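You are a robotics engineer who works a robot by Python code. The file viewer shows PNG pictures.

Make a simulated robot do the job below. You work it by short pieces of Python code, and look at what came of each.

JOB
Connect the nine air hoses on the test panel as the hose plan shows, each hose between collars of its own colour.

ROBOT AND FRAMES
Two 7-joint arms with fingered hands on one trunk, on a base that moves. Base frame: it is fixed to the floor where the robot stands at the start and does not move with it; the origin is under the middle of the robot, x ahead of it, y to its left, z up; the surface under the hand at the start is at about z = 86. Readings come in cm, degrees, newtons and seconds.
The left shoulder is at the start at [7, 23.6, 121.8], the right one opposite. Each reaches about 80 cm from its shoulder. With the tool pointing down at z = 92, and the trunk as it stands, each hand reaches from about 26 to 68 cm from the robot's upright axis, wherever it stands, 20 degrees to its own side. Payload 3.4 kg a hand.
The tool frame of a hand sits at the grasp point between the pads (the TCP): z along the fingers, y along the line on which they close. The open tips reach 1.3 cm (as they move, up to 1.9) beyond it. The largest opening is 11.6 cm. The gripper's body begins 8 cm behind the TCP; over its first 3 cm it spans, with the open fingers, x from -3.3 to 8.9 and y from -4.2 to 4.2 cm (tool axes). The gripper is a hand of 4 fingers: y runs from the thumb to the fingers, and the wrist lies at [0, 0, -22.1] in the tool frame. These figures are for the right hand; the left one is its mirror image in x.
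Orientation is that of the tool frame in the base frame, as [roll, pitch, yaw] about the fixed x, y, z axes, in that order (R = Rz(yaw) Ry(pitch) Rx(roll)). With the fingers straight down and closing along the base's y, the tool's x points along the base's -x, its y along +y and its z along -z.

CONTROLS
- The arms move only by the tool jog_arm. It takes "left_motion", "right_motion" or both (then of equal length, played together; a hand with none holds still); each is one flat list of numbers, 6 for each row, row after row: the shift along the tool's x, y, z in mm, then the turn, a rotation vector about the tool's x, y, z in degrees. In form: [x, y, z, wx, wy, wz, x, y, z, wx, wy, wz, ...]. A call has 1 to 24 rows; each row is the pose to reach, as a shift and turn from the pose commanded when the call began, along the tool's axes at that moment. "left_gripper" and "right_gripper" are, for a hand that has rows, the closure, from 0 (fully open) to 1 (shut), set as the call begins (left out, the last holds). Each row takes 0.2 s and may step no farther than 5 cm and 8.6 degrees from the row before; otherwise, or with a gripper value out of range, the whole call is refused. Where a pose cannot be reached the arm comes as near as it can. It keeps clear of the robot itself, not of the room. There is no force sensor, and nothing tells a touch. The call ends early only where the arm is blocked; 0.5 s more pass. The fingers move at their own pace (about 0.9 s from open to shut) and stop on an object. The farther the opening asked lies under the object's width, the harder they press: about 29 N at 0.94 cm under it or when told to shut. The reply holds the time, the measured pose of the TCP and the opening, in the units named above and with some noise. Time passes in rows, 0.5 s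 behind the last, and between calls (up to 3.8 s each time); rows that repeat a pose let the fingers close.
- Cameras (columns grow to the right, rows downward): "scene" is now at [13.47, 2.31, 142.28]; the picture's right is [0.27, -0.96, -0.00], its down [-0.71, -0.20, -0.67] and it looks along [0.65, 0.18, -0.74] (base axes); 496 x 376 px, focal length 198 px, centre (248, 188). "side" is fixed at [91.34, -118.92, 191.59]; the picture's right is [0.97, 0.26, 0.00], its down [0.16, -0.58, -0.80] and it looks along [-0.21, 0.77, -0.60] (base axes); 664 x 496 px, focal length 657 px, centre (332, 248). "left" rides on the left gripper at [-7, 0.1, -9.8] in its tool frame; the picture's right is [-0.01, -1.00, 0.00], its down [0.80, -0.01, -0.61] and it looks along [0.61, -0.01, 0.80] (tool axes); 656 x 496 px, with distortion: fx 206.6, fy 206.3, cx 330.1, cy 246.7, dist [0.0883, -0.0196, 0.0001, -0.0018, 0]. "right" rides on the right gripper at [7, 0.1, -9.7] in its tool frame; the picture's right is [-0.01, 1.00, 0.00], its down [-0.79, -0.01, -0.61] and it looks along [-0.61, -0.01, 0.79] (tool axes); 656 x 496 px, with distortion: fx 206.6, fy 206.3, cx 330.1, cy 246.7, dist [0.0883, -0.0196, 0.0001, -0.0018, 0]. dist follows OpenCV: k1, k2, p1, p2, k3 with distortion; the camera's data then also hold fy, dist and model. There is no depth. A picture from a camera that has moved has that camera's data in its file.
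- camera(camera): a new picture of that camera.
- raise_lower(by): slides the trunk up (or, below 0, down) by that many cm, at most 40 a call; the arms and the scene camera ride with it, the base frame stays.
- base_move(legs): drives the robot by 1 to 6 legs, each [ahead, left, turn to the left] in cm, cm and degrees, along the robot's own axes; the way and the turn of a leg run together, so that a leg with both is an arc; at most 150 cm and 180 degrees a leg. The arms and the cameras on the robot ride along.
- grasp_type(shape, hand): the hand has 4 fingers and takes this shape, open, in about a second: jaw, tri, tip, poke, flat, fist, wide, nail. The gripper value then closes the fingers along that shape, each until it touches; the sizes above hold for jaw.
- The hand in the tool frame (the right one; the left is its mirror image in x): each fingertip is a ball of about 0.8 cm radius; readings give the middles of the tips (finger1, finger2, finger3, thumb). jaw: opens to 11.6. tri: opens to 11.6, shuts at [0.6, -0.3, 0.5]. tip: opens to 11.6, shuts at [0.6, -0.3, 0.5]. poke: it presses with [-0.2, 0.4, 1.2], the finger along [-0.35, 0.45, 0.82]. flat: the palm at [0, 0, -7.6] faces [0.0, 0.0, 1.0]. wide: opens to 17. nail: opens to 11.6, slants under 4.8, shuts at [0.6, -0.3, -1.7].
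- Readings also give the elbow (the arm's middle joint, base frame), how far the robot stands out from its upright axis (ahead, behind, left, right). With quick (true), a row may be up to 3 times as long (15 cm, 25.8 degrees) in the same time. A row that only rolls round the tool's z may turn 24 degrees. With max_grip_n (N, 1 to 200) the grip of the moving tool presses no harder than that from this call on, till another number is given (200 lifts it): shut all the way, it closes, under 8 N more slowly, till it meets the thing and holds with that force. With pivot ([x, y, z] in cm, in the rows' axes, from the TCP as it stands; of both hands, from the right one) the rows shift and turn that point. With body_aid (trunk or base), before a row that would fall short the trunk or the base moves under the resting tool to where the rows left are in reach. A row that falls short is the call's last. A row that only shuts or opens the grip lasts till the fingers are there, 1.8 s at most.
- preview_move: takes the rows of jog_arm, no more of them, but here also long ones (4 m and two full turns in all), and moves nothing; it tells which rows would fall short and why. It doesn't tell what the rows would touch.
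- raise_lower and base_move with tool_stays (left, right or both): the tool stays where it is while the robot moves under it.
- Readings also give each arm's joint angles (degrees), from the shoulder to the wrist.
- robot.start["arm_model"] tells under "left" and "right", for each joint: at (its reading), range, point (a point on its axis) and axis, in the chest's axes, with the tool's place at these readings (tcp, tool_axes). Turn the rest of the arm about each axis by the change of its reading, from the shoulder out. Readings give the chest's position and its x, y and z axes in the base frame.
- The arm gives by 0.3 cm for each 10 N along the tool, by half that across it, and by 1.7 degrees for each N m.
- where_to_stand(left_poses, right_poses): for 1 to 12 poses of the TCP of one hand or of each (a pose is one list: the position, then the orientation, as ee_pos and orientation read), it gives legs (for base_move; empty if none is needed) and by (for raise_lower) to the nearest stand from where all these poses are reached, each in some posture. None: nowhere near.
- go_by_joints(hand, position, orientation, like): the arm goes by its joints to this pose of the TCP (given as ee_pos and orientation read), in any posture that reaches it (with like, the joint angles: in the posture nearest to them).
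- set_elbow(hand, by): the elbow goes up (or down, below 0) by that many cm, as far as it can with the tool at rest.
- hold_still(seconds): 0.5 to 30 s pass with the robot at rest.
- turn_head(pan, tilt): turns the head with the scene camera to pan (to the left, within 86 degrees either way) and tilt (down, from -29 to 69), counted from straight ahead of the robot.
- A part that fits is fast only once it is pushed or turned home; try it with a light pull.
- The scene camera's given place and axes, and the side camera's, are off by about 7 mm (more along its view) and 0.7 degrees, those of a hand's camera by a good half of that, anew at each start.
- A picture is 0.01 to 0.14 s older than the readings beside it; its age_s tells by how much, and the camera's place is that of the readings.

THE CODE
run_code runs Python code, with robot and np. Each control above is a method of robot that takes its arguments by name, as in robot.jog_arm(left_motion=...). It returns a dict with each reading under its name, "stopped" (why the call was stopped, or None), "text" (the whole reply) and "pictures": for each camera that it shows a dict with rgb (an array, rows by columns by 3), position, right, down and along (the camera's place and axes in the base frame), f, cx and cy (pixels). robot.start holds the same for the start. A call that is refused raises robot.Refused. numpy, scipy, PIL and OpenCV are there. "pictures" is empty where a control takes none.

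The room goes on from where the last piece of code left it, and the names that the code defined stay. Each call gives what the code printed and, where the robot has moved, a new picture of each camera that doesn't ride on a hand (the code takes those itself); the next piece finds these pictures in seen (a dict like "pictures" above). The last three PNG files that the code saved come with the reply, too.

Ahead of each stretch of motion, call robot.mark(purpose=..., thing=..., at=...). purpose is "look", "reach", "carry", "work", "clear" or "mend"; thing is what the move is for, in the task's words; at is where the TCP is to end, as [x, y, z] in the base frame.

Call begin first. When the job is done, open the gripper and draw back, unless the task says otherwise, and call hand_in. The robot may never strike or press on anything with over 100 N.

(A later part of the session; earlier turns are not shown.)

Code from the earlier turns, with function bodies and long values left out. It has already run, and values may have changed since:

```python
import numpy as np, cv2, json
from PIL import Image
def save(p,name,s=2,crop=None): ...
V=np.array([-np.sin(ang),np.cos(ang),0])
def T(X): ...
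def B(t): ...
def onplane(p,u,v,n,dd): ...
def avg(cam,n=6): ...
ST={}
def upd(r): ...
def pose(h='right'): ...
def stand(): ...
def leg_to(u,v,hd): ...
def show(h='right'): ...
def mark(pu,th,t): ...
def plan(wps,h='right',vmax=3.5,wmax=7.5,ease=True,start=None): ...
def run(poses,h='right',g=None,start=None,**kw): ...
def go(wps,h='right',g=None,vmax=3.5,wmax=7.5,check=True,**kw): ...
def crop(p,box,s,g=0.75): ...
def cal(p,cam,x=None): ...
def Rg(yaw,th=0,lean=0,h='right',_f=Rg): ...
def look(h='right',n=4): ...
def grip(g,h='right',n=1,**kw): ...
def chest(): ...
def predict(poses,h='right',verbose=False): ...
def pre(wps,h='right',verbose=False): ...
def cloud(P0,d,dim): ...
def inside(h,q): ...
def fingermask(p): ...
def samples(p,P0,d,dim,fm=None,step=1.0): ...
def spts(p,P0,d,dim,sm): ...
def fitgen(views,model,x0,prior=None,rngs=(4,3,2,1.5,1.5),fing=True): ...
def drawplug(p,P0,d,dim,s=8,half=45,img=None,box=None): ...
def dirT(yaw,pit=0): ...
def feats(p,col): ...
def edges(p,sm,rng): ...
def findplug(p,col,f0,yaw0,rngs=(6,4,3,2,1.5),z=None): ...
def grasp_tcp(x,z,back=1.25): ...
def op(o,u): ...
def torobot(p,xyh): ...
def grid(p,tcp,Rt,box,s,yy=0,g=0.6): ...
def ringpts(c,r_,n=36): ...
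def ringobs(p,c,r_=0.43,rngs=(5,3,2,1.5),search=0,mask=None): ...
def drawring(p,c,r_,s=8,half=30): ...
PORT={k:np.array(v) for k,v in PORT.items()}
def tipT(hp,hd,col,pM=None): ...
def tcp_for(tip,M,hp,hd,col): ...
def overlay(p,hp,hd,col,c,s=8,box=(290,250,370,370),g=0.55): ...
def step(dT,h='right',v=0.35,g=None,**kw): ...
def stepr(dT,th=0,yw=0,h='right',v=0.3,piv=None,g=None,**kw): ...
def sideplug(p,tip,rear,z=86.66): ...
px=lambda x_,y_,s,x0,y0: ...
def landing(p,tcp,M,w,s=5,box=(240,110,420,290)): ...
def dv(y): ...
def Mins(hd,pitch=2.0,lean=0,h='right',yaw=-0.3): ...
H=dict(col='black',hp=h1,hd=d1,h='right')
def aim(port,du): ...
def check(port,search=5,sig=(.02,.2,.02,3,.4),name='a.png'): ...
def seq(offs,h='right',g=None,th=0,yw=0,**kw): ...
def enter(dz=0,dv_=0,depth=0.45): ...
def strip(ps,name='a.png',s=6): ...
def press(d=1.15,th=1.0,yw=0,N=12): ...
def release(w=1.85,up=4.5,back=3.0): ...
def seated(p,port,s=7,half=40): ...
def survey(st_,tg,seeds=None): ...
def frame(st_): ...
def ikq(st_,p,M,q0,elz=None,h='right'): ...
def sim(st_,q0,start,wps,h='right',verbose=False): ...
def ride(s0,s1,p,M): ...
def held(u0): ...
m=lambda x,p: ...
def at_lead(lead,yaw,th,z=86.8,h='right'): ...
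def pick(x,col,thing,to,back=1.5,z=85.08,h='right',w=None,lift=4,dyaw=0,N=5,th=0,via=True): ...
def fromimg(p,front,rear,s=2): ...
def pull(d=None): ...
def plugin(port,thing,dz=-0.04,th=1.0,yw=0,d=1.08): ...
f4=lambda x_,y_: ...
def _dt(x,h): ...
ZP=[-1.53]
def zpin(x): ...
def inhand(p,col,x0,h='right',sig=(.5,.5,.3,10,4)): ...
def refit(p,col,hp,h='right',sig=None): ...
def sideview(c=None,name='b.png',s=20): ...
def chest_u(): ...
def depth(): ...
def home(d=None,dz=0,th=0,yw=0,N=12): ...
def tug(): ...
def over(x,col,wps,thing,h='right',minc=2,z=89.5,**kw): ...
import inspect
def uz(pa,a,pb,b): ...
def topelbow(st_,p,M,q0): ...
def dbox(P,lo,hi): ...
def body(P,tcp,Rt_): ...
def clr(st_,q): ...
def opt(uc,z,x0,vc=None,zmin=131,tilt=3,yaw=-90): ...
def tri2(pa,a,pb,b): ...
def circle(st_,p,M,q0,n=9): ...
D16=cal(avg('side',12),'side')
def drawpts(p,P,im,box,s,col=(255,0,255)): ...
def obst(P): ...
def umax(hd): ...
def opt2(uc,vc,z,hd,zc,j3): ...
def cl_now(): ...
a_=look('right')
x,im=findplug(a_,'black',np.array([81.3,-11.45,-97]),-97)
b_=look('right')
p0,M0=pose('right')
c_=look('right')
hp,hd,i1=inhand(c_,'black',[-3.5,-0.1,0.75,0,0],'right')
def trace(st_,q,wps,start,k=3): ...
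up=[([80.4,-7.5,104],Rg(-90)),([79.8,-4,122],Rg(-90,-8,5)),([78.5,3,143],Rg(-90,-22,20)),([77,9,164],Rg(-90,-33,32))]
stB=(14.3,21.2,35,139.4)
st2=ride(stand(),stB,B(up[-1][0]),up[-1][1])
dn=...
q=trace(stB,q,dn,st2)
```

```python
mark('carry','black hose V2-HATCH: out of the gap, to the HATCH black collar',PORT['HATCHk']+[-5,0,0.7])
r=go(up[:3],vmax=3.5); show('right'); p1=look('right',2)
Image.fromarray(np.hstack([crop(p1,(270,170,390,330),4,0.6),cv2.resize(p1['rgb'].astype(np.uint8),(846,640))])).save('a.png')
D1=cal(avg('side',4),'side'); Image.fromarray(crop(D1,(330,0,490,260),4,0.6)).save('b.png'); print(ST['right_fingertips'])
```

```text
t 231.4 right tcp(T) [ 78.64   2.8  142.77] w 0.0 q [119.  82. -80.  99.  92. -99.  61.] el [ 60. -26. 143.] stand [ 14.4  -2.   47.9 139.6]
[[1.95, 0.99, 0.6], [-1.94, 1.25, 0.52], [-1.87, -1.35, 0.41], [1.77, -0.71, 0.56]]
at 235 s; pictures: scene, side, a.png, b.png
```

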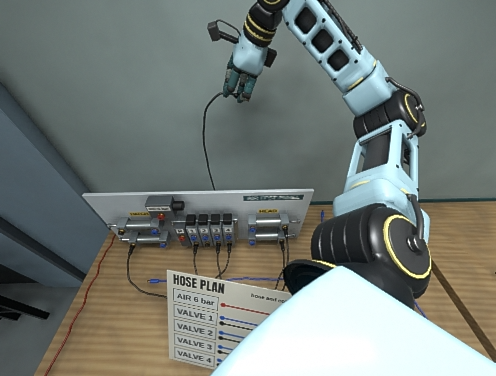

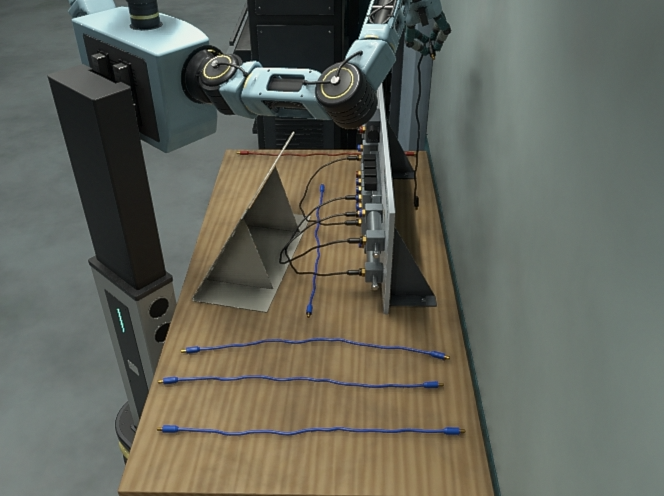

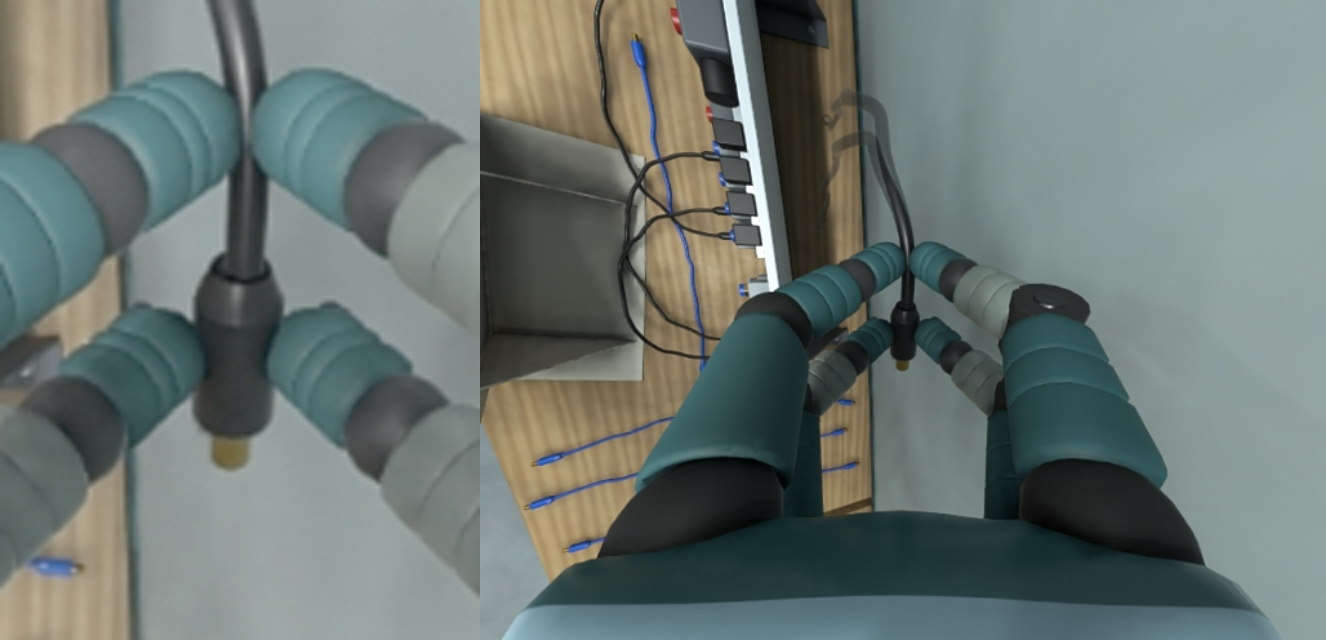

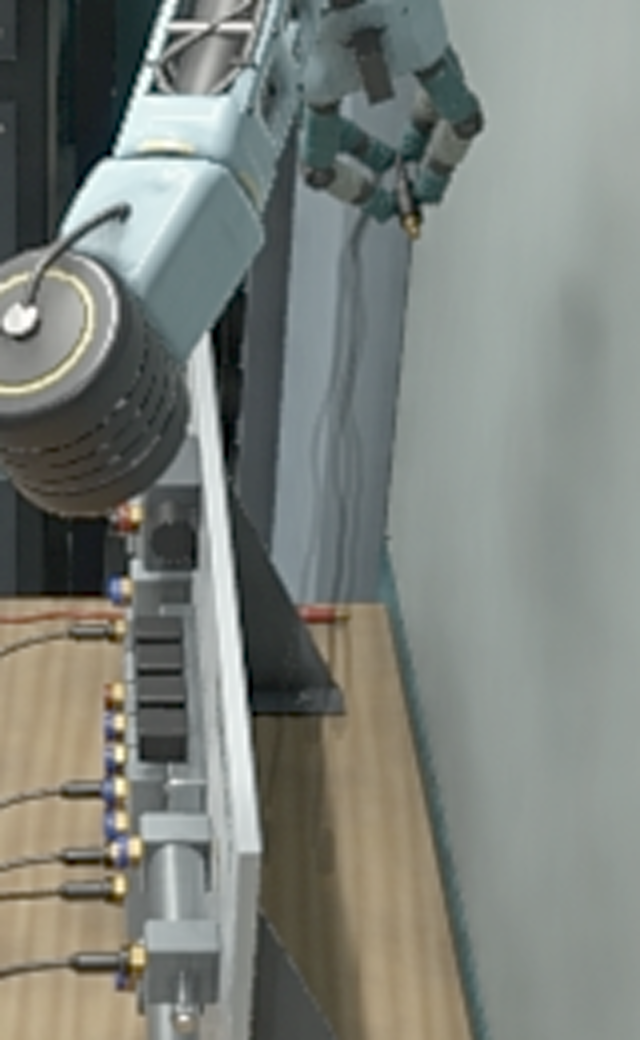

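```python
ds=[cal(robot.camera(camera='side')['pictures']['side'],'side') for i in range(3)]
Image.fromarray(np.hstack([crop(d_,(380,20,460,240),5,0.6) for d_ in ds])).save('b.png')
for v in(5,10,15): print(T(onplane(ds[0],416,209,V,v)))
p1=look('right',4)
hp,hd,i1=inhand(p1,'black',[-3.4,-0.1,0.72,0,0],'right'); H.update(hp=hp,hd=hd); Image.fromarray(i1).save('a.png')
```

```text
[79.13  5.   98.29]
[79.82 10.   95.  ]
[80.52 15.   91.72]
inhand [-3.32 -0.09  0.79 -2.84 -1.59] rms 0.17
at 243 s; pictures: b.png, a.png
```

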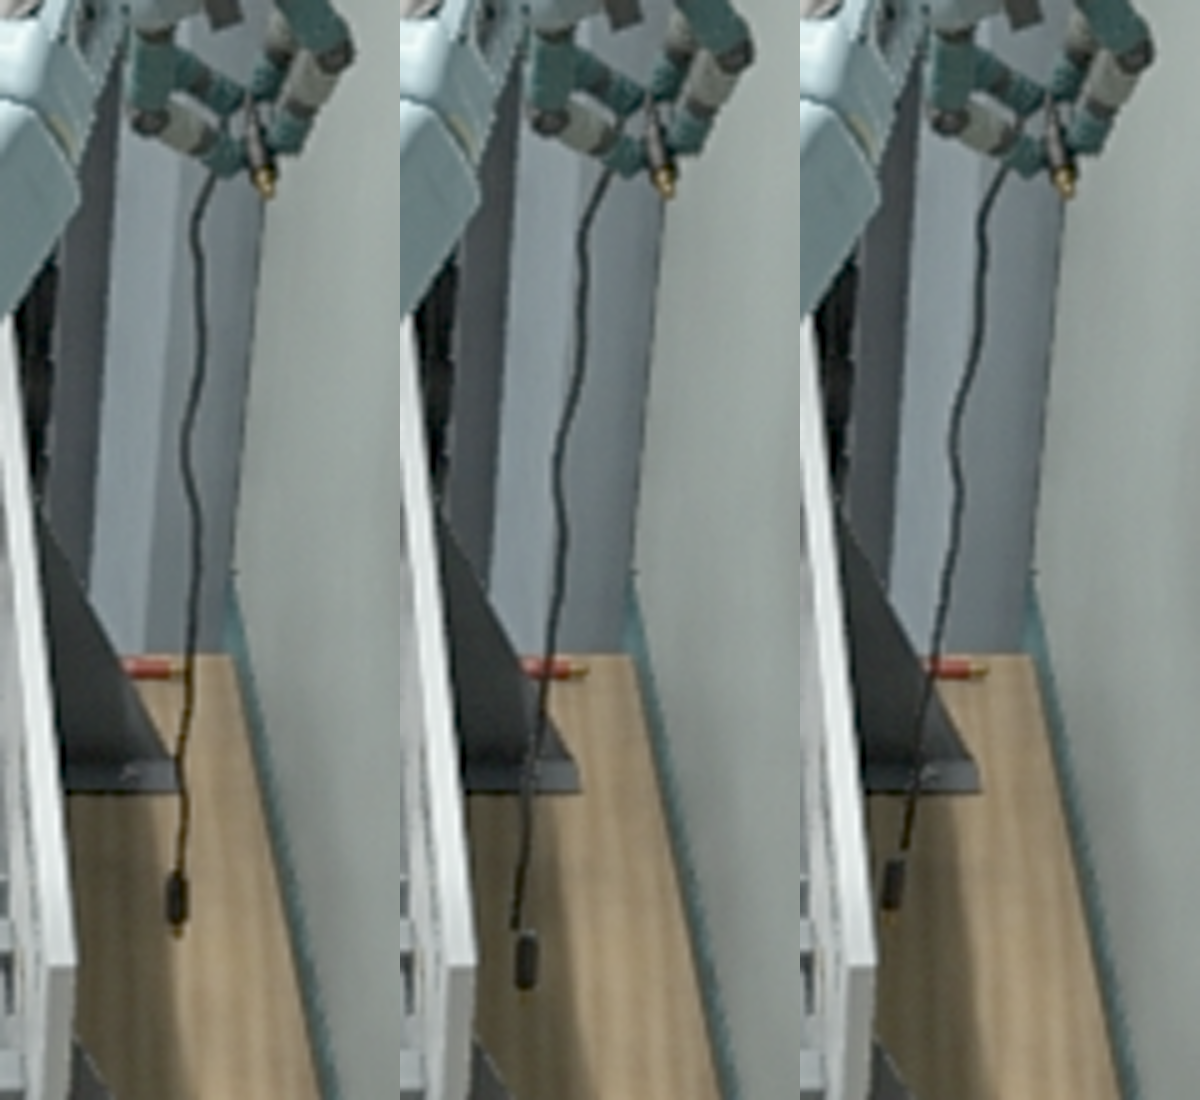

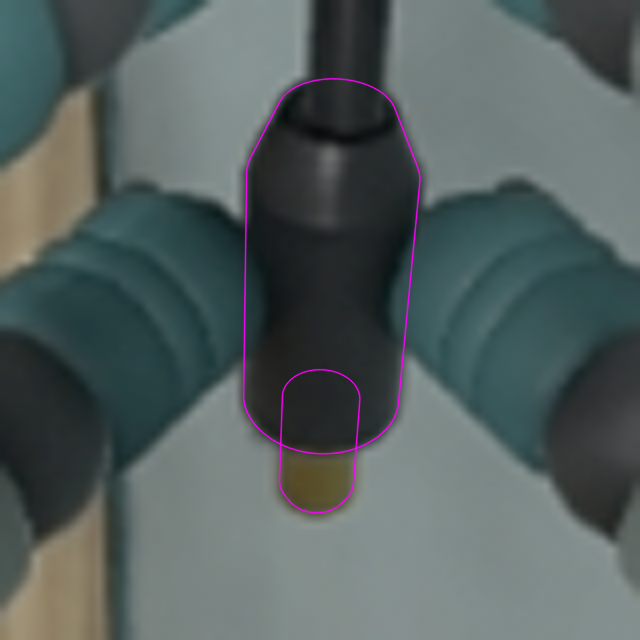

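```python
up2=[([77.5,6,157],Rg(-90,-29,28)),([76,8,171],Rg(-90,-35,36))]
q=trace(stand(),np.array(ST['right_joint angles']),up2,pose('right'),4)
st2=ride(stand(),stB,B(up2[-1][0]),up2[-1][1])
ov=[([62,27,171],Rg(-75,-30,38)),([44,36,162],Rg(-55,-22,30)),([36,38.5,145],Rg(-50,-12,18))]
q=trace(stB,q,ov,st2,4)
lay=[([36,38.5,137],Rg(-50,-10,15)),([44,34,125],Rg(-40,-5,8)),([53,27,112],Rg(-22,0,3)),([55.5,17,103],Rg(0,3,0)),([57,15.3,95],Rg(0,4,0)),([59.5,15.3,93.5],Rg(0,4,0))]
q=trace(stB,q,lay,(B(ov[-1][0]),ov[-1][1]),4)
```

```text
[ 79.   3. 145.] [ 120.   80.  -79.   96.   92. -100.   60.] 0.0 [ 60. -26. 144.] {'panel': 24.3, 'gus': 32.0, 'wall': 8.6, 'sign': 21.8}
[ 77.   6. 157.] [ 130.   64.  -74.   81.   89. -106.   57.] 0.0 [ 61. -21. 149.] {'panel': 29.2, 'gus': 36.1, 'wall': 10.4, 'sign': 21.8}
[ 76.   8. 170.] [ 142.   45.  -74.   53.   82. -107.   45.] 0.0 [ 58. -15. 157.] {'panel': 32.5, 'gus': 40.6, 'wall': 12.3, 'sign': 21.8}
[ 76.   8. 171.] [ 144.   42.  -74.   49.   82. -107.   43.] 0.0 [ 57. -14. 158.] {'panel': 32.7, 'gus': 40.9, 'wall': 12.5, 'sign': 21.8}
[ 75.  18. 171.] [ 144.   42.  -73.   52.   84. -108.   45.] 0.0 [ 53.  -1. 158.] {'panel': 34.7, 'gus': 46.4, 'wall': 14.6, 'sign': 23.3}
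[ 64.  26. 171.] [ 142.   40.  -66.   65.   97. -111.   50.] 0.0 [ 53.   0. 158.] {'panel': 34.7, 'gus': 46.6, 'wall': 23.6, 'sign': 23.3}
[ 53.  32. 168.] [ 141.   33.  -63.   76.  108. -111.   62.] 0.0 [ 52.   3. 159.] {'panel': 34.8, 'gus': 47.3, 'wall': 29.5, 'sign': 23.3}
[ 43.  36. 161.] [ 136.   29.  -61.   92.  117. -104.   76.] 0.0 [ 53.   6. 159.] {'panel': 34.7, 'gus': 47.4, 'wall': 28.9, 'sign': 23.3}
[ 37.  38. 149.] [131.  24. -66. 109. 120. -97.  90.] 0.0 [ 54.   9. 157.] {'panel': 34.5, 'gus': 47.4, 'wall': 28.1, 'sign': 23.3}
[ 36.  38. 145.] [128.  23. -69. 114. 119. -93.  94.] 0.0 [ 54.  10. 156.] {'panel': 34.2, 'gus': 47.2, 'wall': 27.5, 'sign': 23.3}
[ 36.  38. 143.] [127.  24. -70. 117. 118. -92.  95.] 0.0 [ 55.  10. 156.] {'panel': 34.0, 'gus': 47.0, 'wall': 27.1, 'sign': 23.3}
[ 39.  37. 131.] [116.  29. -82. 130. 109. -84.  93.] 0.0 [ 58.  10. 151.] {'panel': 31.0, 'gus': 43.3, 'wall': 23.9, 'sign': 23.3}
[ 47.  32. 121.] [104.  48. -95. 135.  95. -81.  67.] 0.0 [ 60.   2. 144.] {'panel': 20.8, 'gus': 31.8, 'wall': 21.7, 'sign': 17.0}
[ 53.  26. 111.] [  95.   61. -108.  133.   80.  -76.   39.] 0.0 [ 59.  -4. 140.] {'panel': 9.5, 'gus': 24.8, 'wall': 22.8, 'sign': 7.5}
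[ 56.  17. 103.] [  87.   77. -121.  134.   62.  -68.    9.] 0.0 [ 55. -11. 138.] {'panel': 5.5, 'gus': 26.9, 'wall': 26.7, 'sign': -0.1}
[60. 15. 94.] [  78.   69. -125.  116.   56.  -53.    7.] 0.0 [ 57.  -8. 135.] {'panel': 1.7, 'gus': 24.4, 'wall': 25.1, 'sign': 5.5}
at 243 s; pictures: none, as the robot has not moved
```

```python
mark('carry','black hose V2-HATCH: over the panel, to valve 2 black collar',PORT['V2k']+[-5,0,0.7])
up2=[([77.5,6,157],Rg(-90,-30,29)),([76.5,8,171],Rg(-90,-37,38))]
r=go(up2,vmax=3.0); show('right')
if r is not None:
    r=upd(robot.base_move(legs=[leg_to(14.3,21.2,35)])); show('right'); print(r['stopped'])
    d_=cal(robot.camera(camera='side')['pictures']['side'],'side'); im=crop(d_,(330,0,490,260),4,0.6).copy(); Image.fromarray(im).save('b.png')
    print(ST['right_fingertips'])
```

```text
t 246.4 right tcp(T) [ 76.36   8.26 171.14] w 0.0 q [ 144.   44.  -75.   52.   83. -104.   43.] el [ 57. -15. 158.] stand [ 14.4  -2.   47.9 139.3]
t 249.3 right tcp(T) [ 77.39  17.12 171.04] w 0.0 q [ 144.   44.  -75.   52.   83. -105.   43.] el [ 54.  -1. 157.] stand [ 14.7  20.9  35.1 139.2]
None
[[1.91, 0.95, 0.57], [-1.94, 1.25, 0.52], [-1.87, -1.35, 0.41], [1.77, -0.71, 0.56]]
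at 250 s; pictures: scene, side, b.png
```

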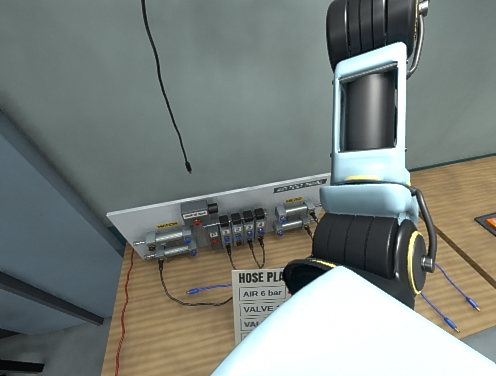

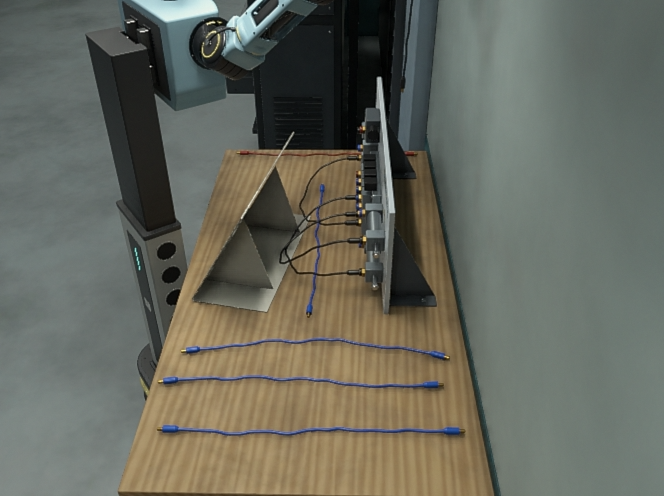

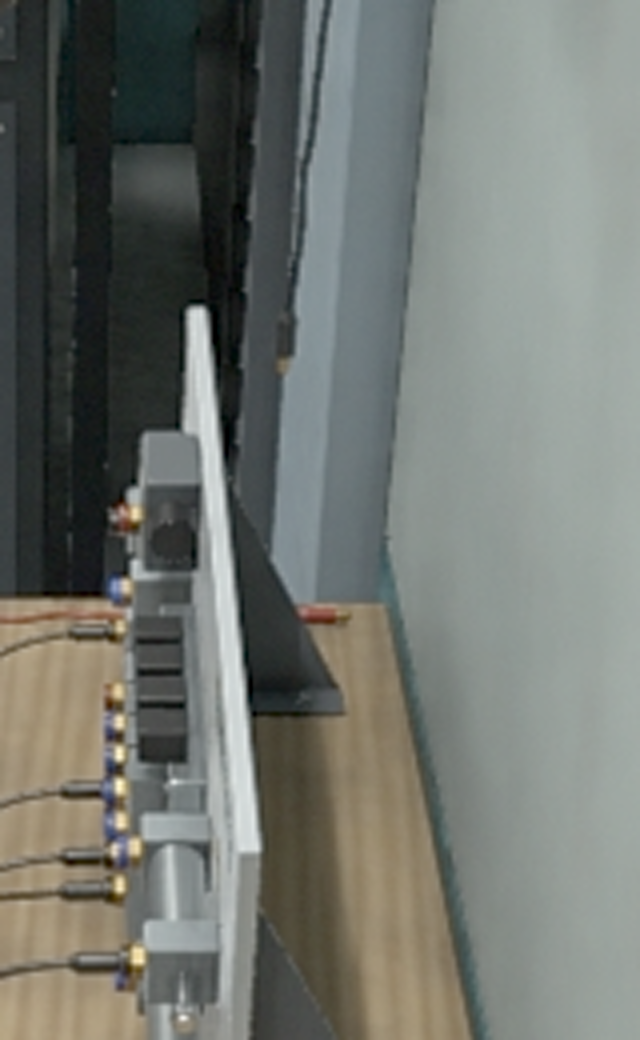

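```python
ov=[([62,27,171],Rg(-78,-32,41)),([45,36,163],Rg(-58,-24,33)),([36.5,38.5,144],Rg(-50,-12,18))]
w=pre(ov); print(w)
if w[2]<0.3:
    r=go(ov,vmax=3.0); show('right')
    d_=cal(robot.camera(camera='side')['pictures']['side'],'side'); s_=cal(robot.camera(camera='scene')['pictures']['scene'],'scene'); p_=look('right',1)
    Image.fromarray(crop(d_,(180,0,340,260),4,0.6)).save('b.png'); Image.fromarray(np.hstack([crop(s_,(0,0,328,376),2,0.8)[:744],cv2.resize(p_['rgb'].astype(np.uint8),(984,744))])).save('a.png')
    print(ST['right_fingertips'])
```

```text
(array([22.22, 35.67]), array([130.,  23., -71., 115., 120., -91.,  94.]), np.float64(0.0))
t 256.9 right tcp(T) [ 36.47  38.78 143.81] w 0.0 q [129.  23. -70. 115. 119. -92.  95.] el [ 55.  10. 157.] stand [ 14.7  20.9  35.1 139.3]
[[1.91, 0.95, 0.57], [-1.94, 1.25, 0.52], [-1.87, -1.35, 0.41], [1.77, -0.71, 0.56]]
at 258 s; pictures: scene, side, b.png, a.png
```

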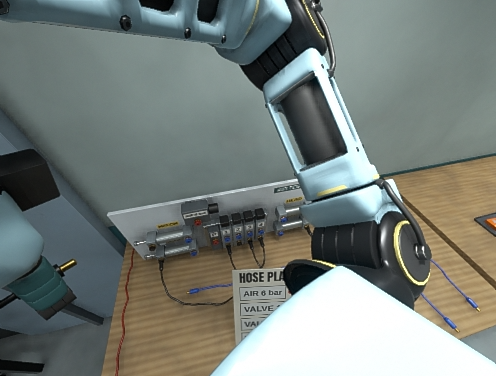

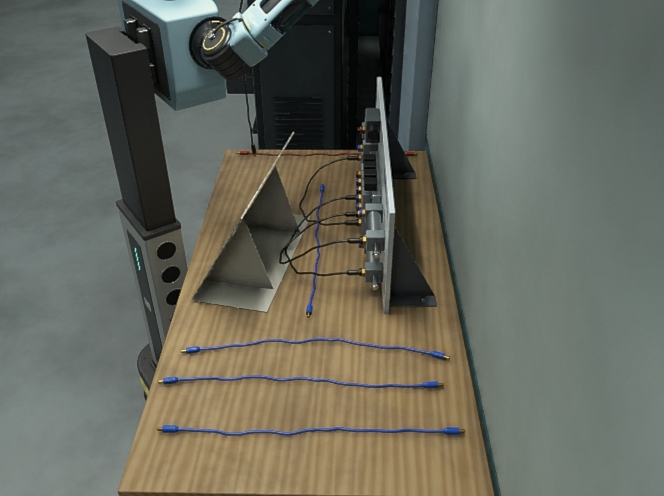

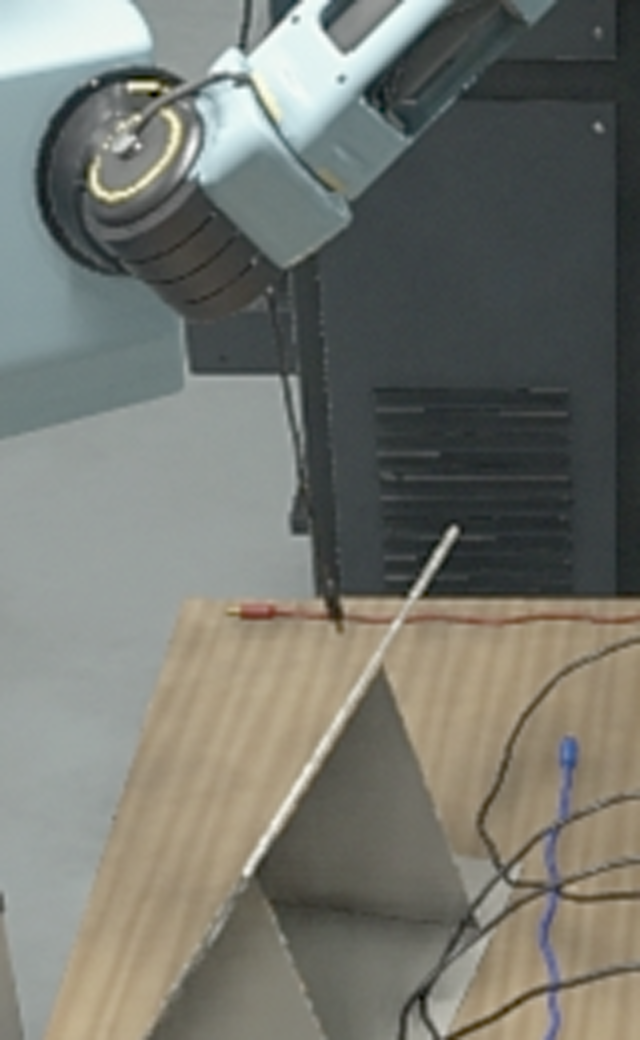

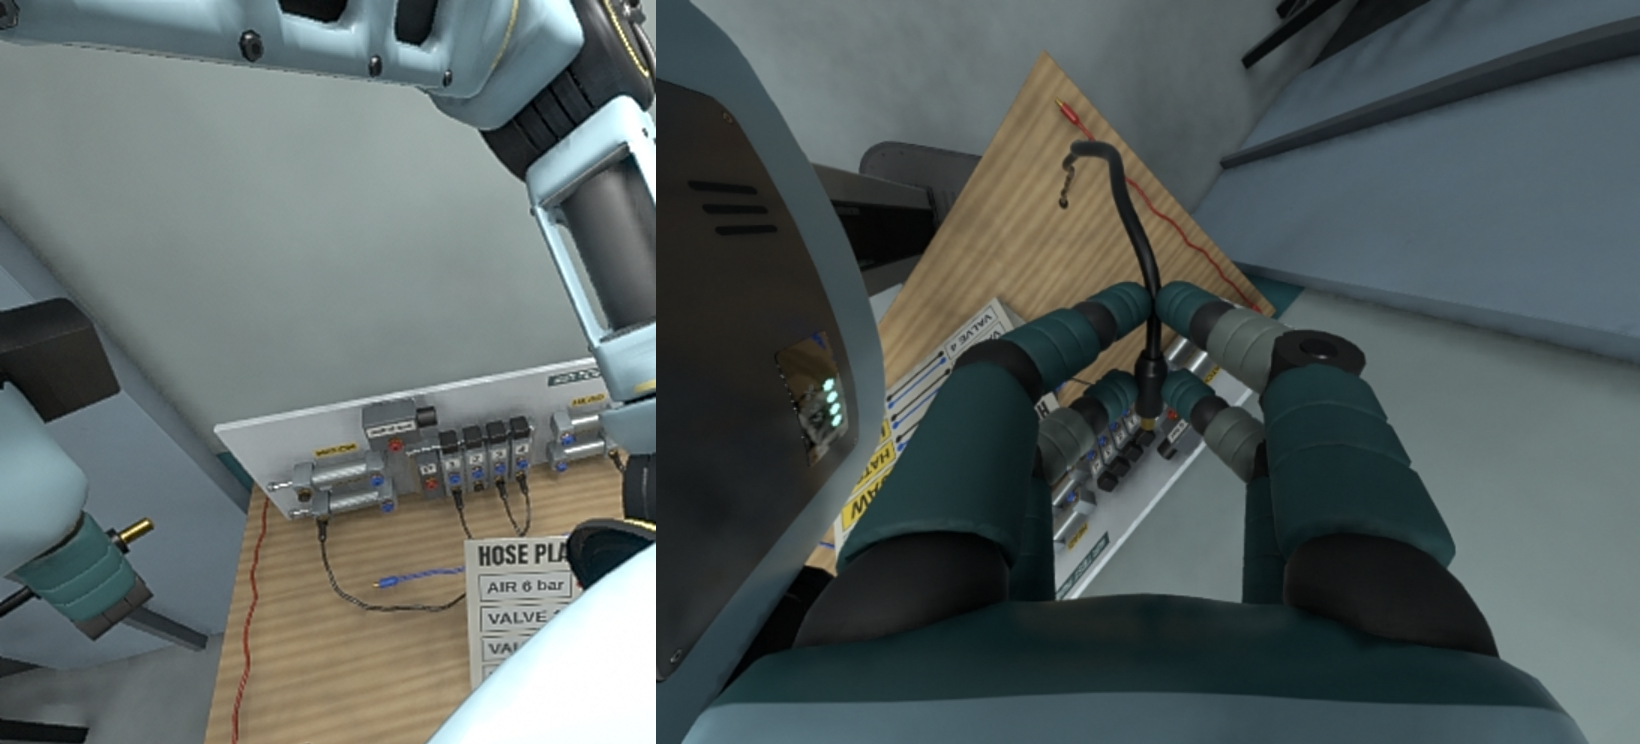

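```python
H['M']=Mins(H['hd'],2.5); PORT['V2k']=np.array([63.9,15.3,92.8])
lay=[([36,39,136],Rg(-50,-10,15)),([44,35.5,124],Rg(-42,-5,8)),([53,30.5,111.5],Rg(-25,0,3)),([56,24.5,102],Rg(-8,3,0)),([56.7,17.2,98],H['M']),(aim('V2k',-2.6)+[0,0,1.2],H['M'])]
q=trace(stand(),np.array(ST['right_joint angles']),lay,pose('right'),4); print(aim('V2k',-1.4))
r=go(lay,vmax=3.0); show('right'); print(cl_now())
p_=look('right',4); save(p_,'a.png')
hp,hd=refit(p_,'black',H['hp']); print(ST['right_fingertips'])
```

```text
hand yaw,tilt [2.54 4.09]
[ 36.  39. 142.] [127.  23. -72. 118. 117. -90.  96.] 0.0 [ 55.  11. 156.] {'panel': 33.6, 'gus': 46.7, 'wall': 26.8, 'sign': 23.0}
[ 39.  38. 130.] [116.  28. -85. 129. 107. -82.  94.] 0.0 [ 58.  10. 151.] {'panel': 30.9, 'gus': 42.0, 'wall': 23.7, 'sign': 23.0}
[ 47.  34. 120.] [104.  43. -99. 131.  94. -79.  69.] 0.0 [ 61.   4. 144.] {'panel': 19.1, 'gus': 29.7, 'wall': 21.2, 'sign': 16.4}
[ 54.  29. 109.] [  95.   51. -112.  126.   80.  -72.   41.] 0.0 [ 61.   0. 140.] {'panel': 7.5, 'gus': 21.5, 'wall': 21.2, 'sign': 7.9}
[ 57.  20. 100.] [  89.   64. -126.  127.   62.  -62.   17.] 0.0 [ 59.  -6. 137.] {'panel': 4.6, 'gus': 25.0, 'wall': 23.2, 'sign': 1.3}
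[57. 15. 94.] [  83.   69. -132.  123.   52.  -54.   12.] 0.0 [ 57.  -8. 136.] {'panel': 4.4, 'gus': 24.9, 'wall': 24.5, 'sign': 3.0}
[57.93 15.25 93.3 ]
t 265.7 right tcp(T) [56.42 15.24 94.55] w 0.0 q [  76.   72. -124.  124.   50.  -56.   11.] el [ 57.  -9. 135.] stand [ 14.7  20.9  35.1 139.4]
{'panel': 5.1, 'gus': 24.4, 'wall': 25.4, 'sign': 2.4}
inhand [-3.1  -0.21  0.83 -2.15 -3.34] rms 0.51
[[1.91, 0.95, 0.57], [-1.9, 0.95, 0.4], [-1.87, -1.35, 0.41], [1.72, -0.81, 0.62]]
at 266 s; pictures: scene, side, a.png
```

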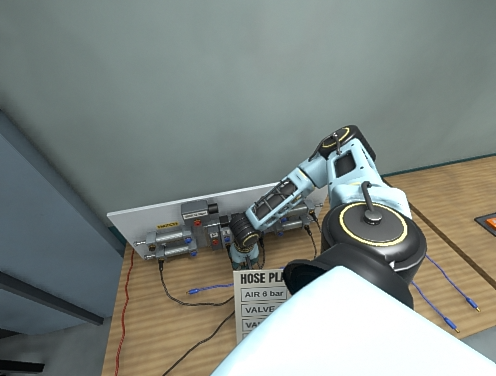

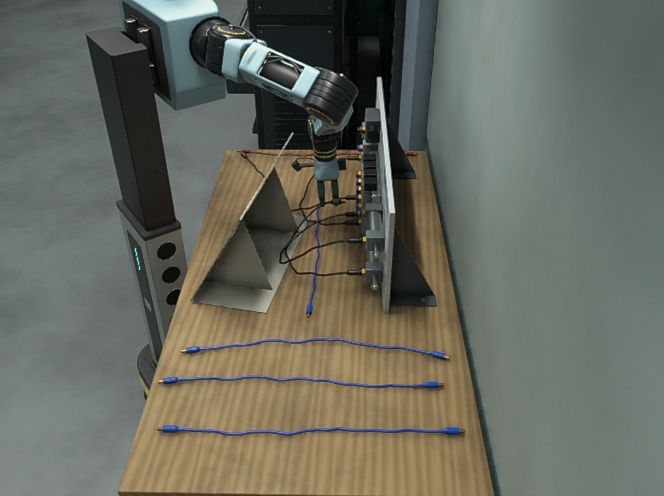

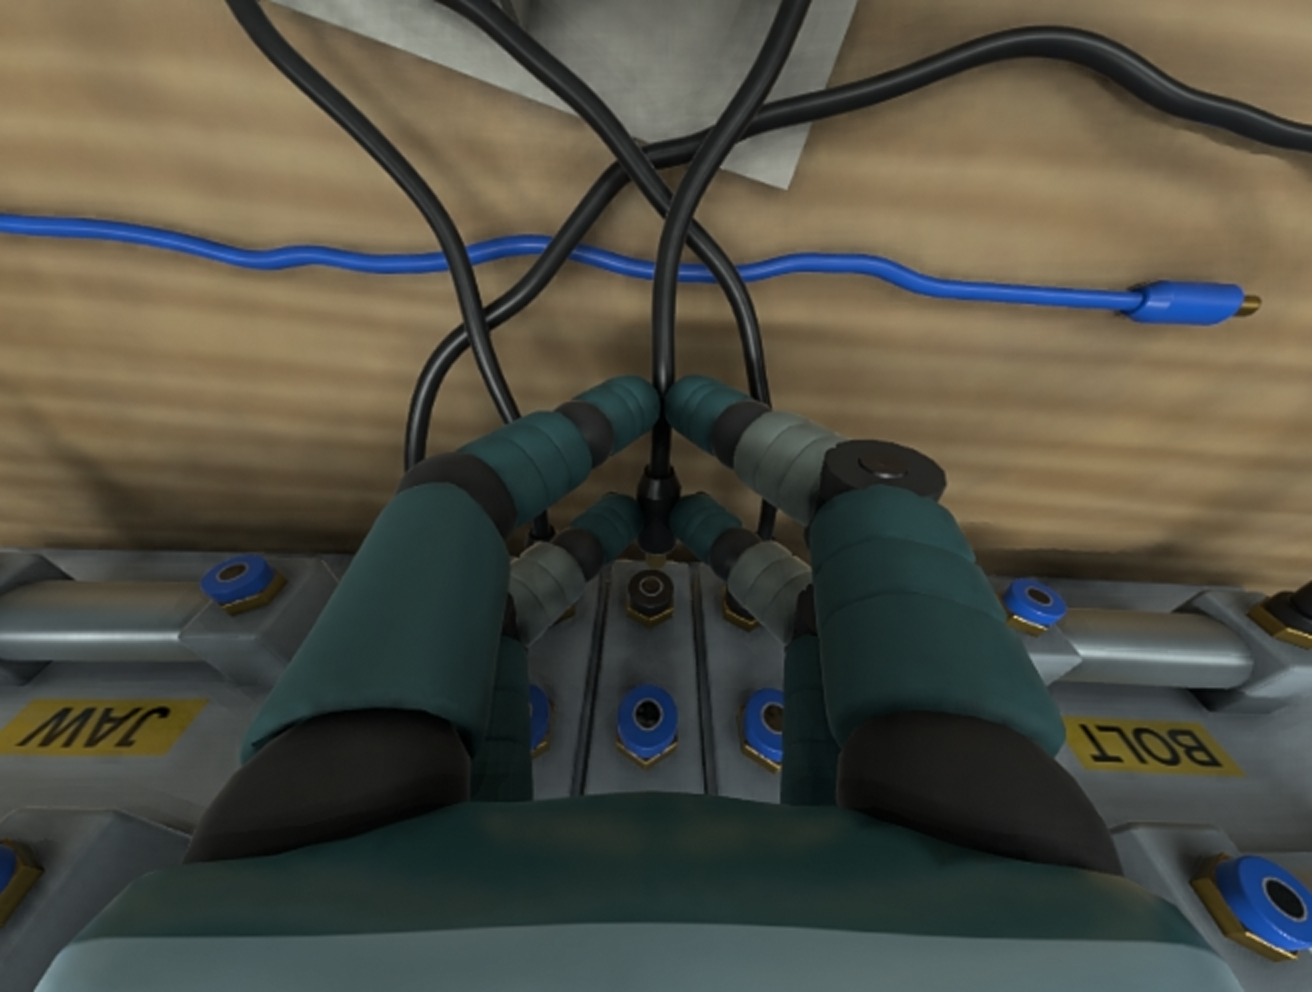

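```python
p_=look('right',6); D2=cal(avg('side',8),'side')
Image.fromarray(np.hstack([crop(p1,(290,200,370,310),8,0.5),crop(p_,(290,200,370,310),8,0.45)])).save('a.png')
Image.fromarray(np.hstack([crop(D16,(180,120,330,330),5,0.7),crop(D2,(180,120,330,330),5,0.7)])).save('b.png')
Image.fromarray(np.clip(np.abs(crop(D16,(150,100,480,450),3,1).astype(float)-crop(D2,(150,100,480,450),3,1))*3,0,255).astype(np.uint8)).save('c.png')
```

```text
at 266 s; pictures: a.png, b.png, c.png
```

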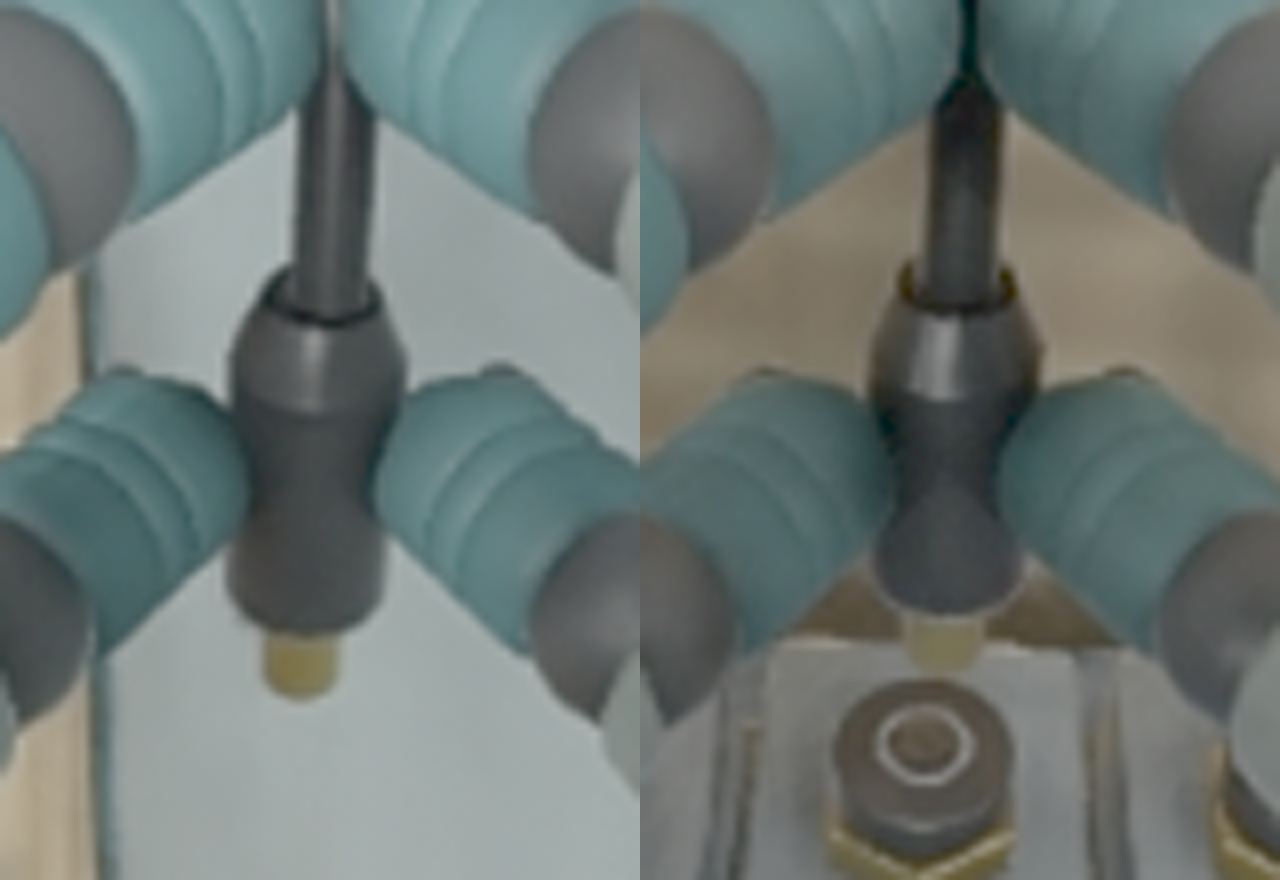

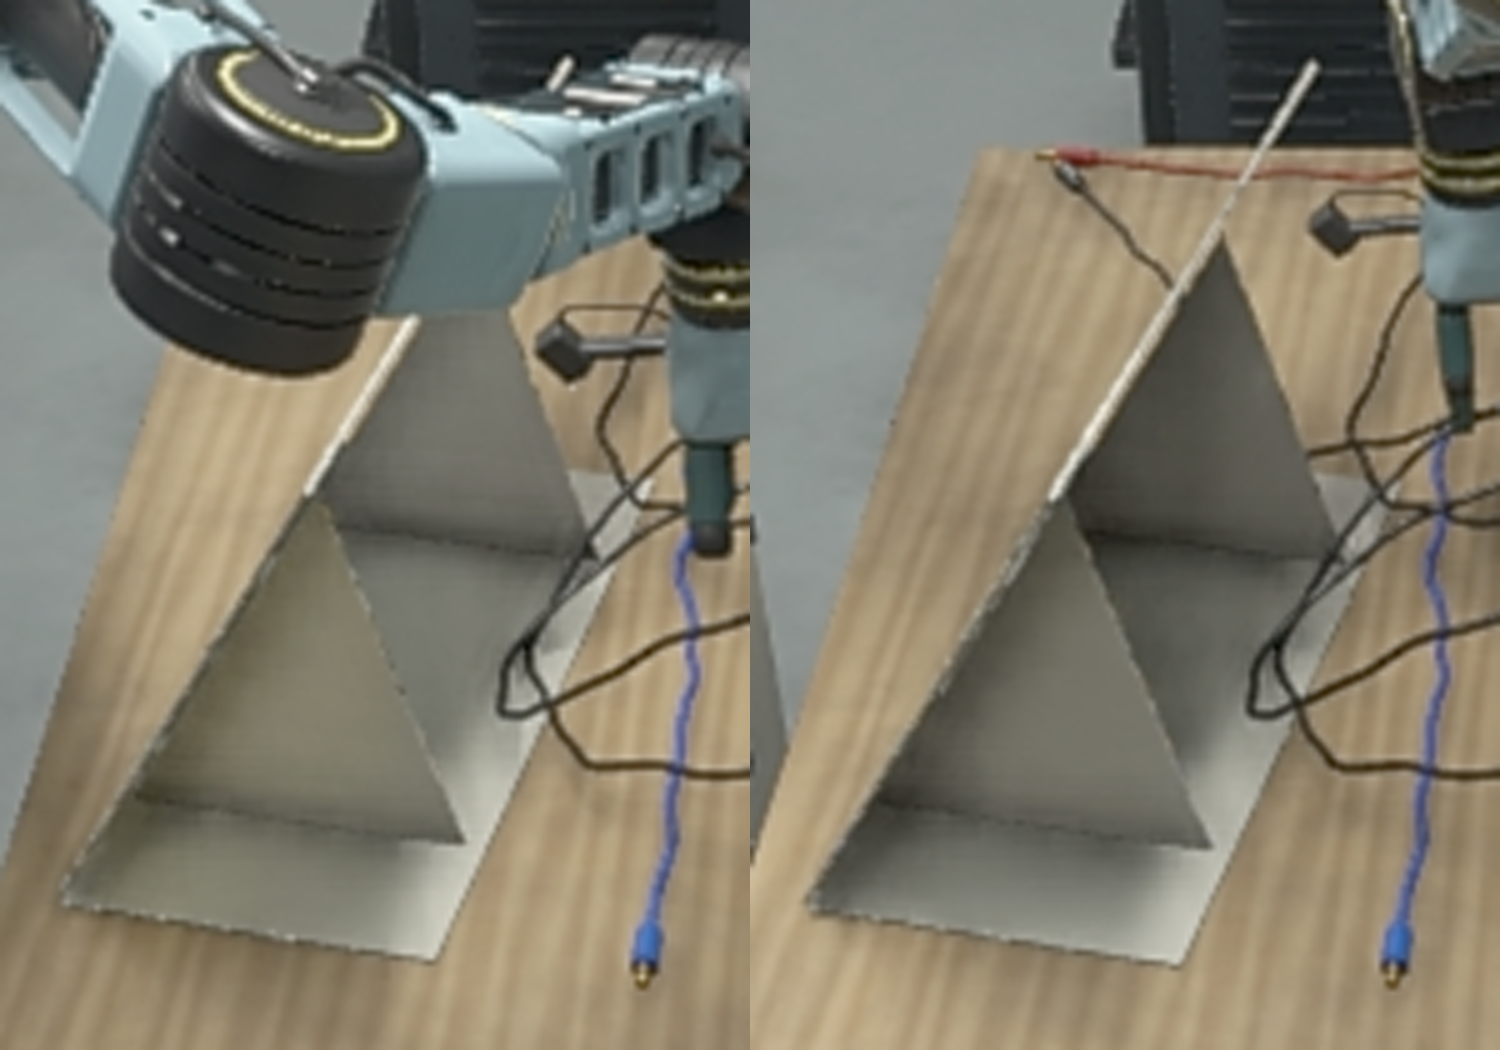

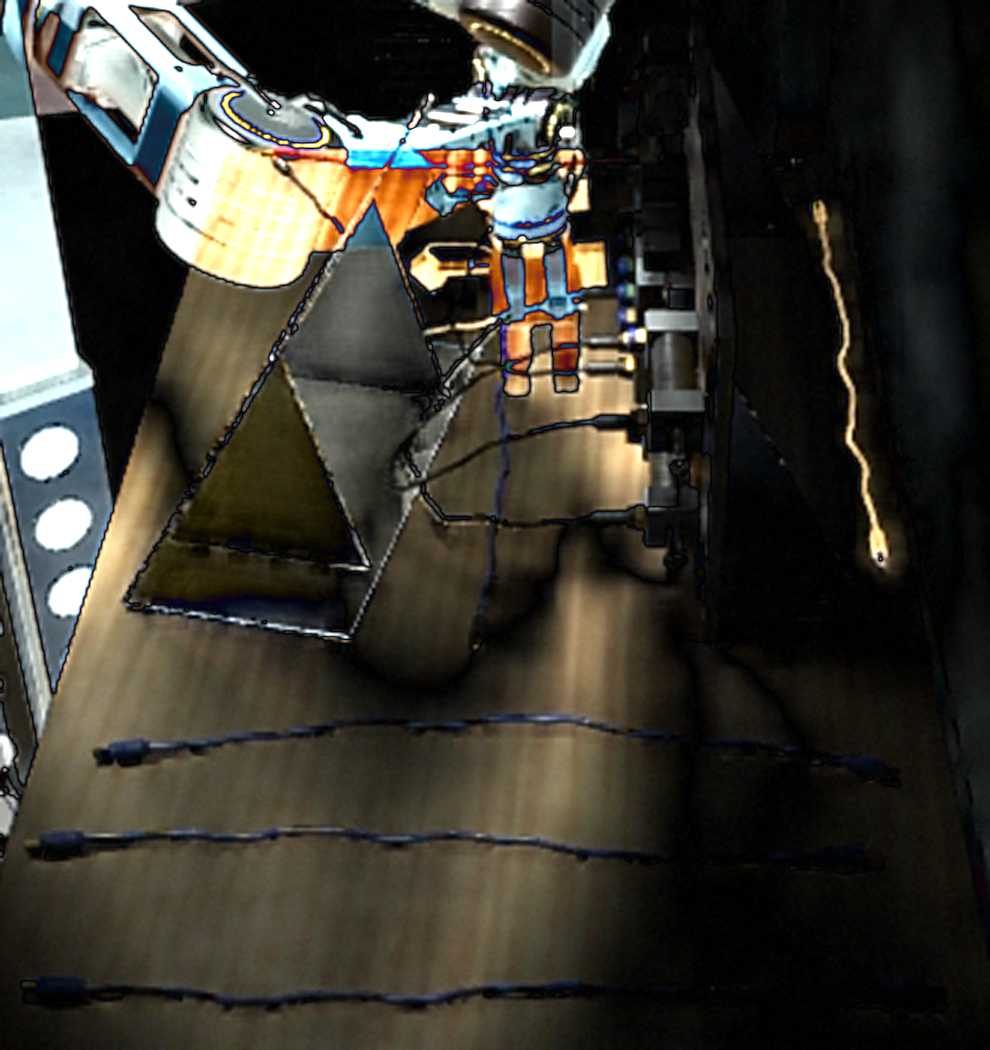

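```python
Image.fromarray(crop(D2,(220,140,290,185),16,0.7)).save('b.png')
pl=look('left',4); Image.fromarray(crop(pl,(200,0,460,250),4,0.6)).save('c.png')
ZP[0]=0.95
hp,hd,i1=inhand(p_,'black',[-3.3,-0.15,1.05,-2,-4],'right'); H.update(hp=hp,hd=hd); Image.fromarray(i1).save('a.png')
print(T(pl['position']))
```

```text
inhand [-3.35 -0.21  1.09 -2.16 -5.28] rms 0.23
[ 36.96  62.51 160.76]
at 266 s; pictures: b.png, c.png, a.png
```

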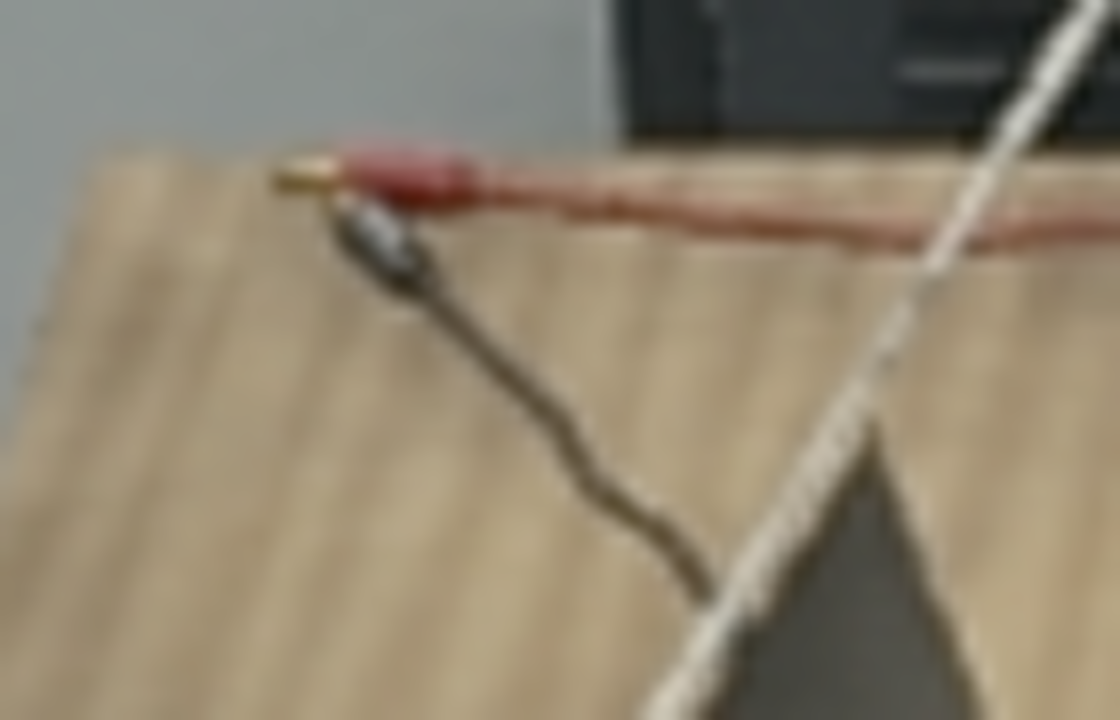

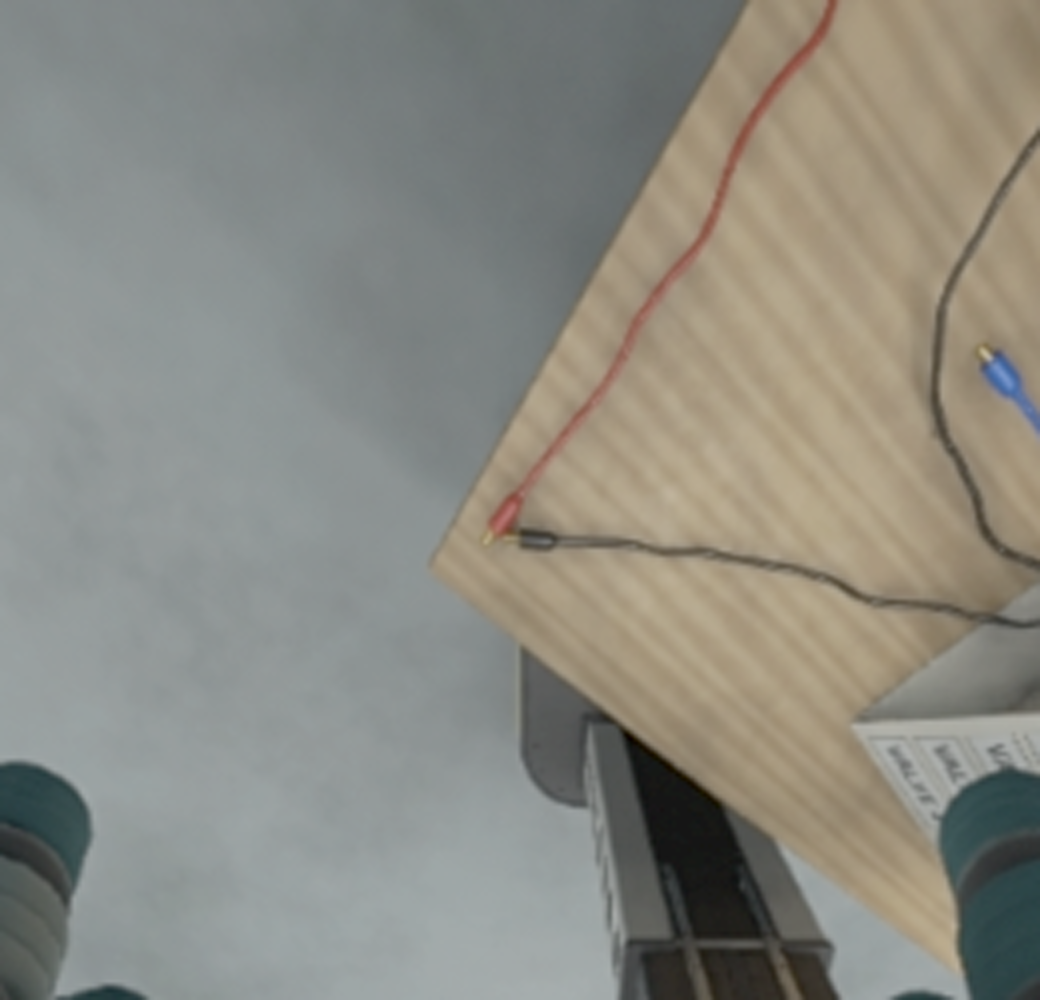

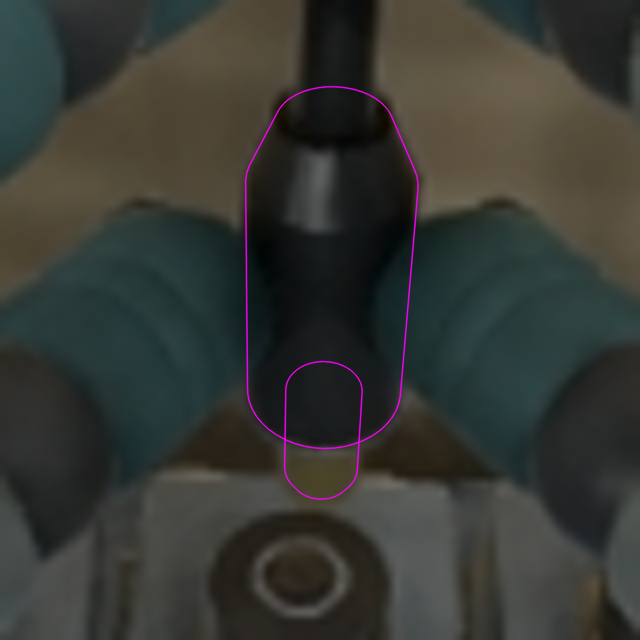

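```python
H['M']=Mins(H['hd'],1.0)
r=go([(aim('V2k',-2.0)+[0,0,0.2],H['M']),(aim('V2k',-1.0),H['M'])],vmax=1.2,check=False); show('right'); print(cl_now())
check('V2k'); print(ST['right_fingertips'])
```

```text
hand yaw,tilt [1.86 6.28]
t 266.9 right tcp(T) [58.32 15.27 93.6 ] w 0.0 q [  75.   70. -123.  121.   48.  -55.   12.] el [ 57.  -8. 135.] stand [ 14.7  20.9  35.1 139.4]
{'panel': 3.6, 'gus': 24.0, 'wall': 25.0, 'sign': 3.6}
inhand [-3.31  0.01  1.1  -1.79 -5.95] rms 0.23
ring [63.9  15.14 92.78] r 0.443 w 0.91 tip [62.94 15.41 92.87] tip-ring [-0.96  0.28  0.09] dir [1. 0. 0.]
[[1.91, 0.95, 0.57], [-1.9, 0.95, 0.4], [-1.87, -1.35, 0.41], [1.72, -0.81, 0.62]]
at 267 s; pictures: scene, side, a.png
```

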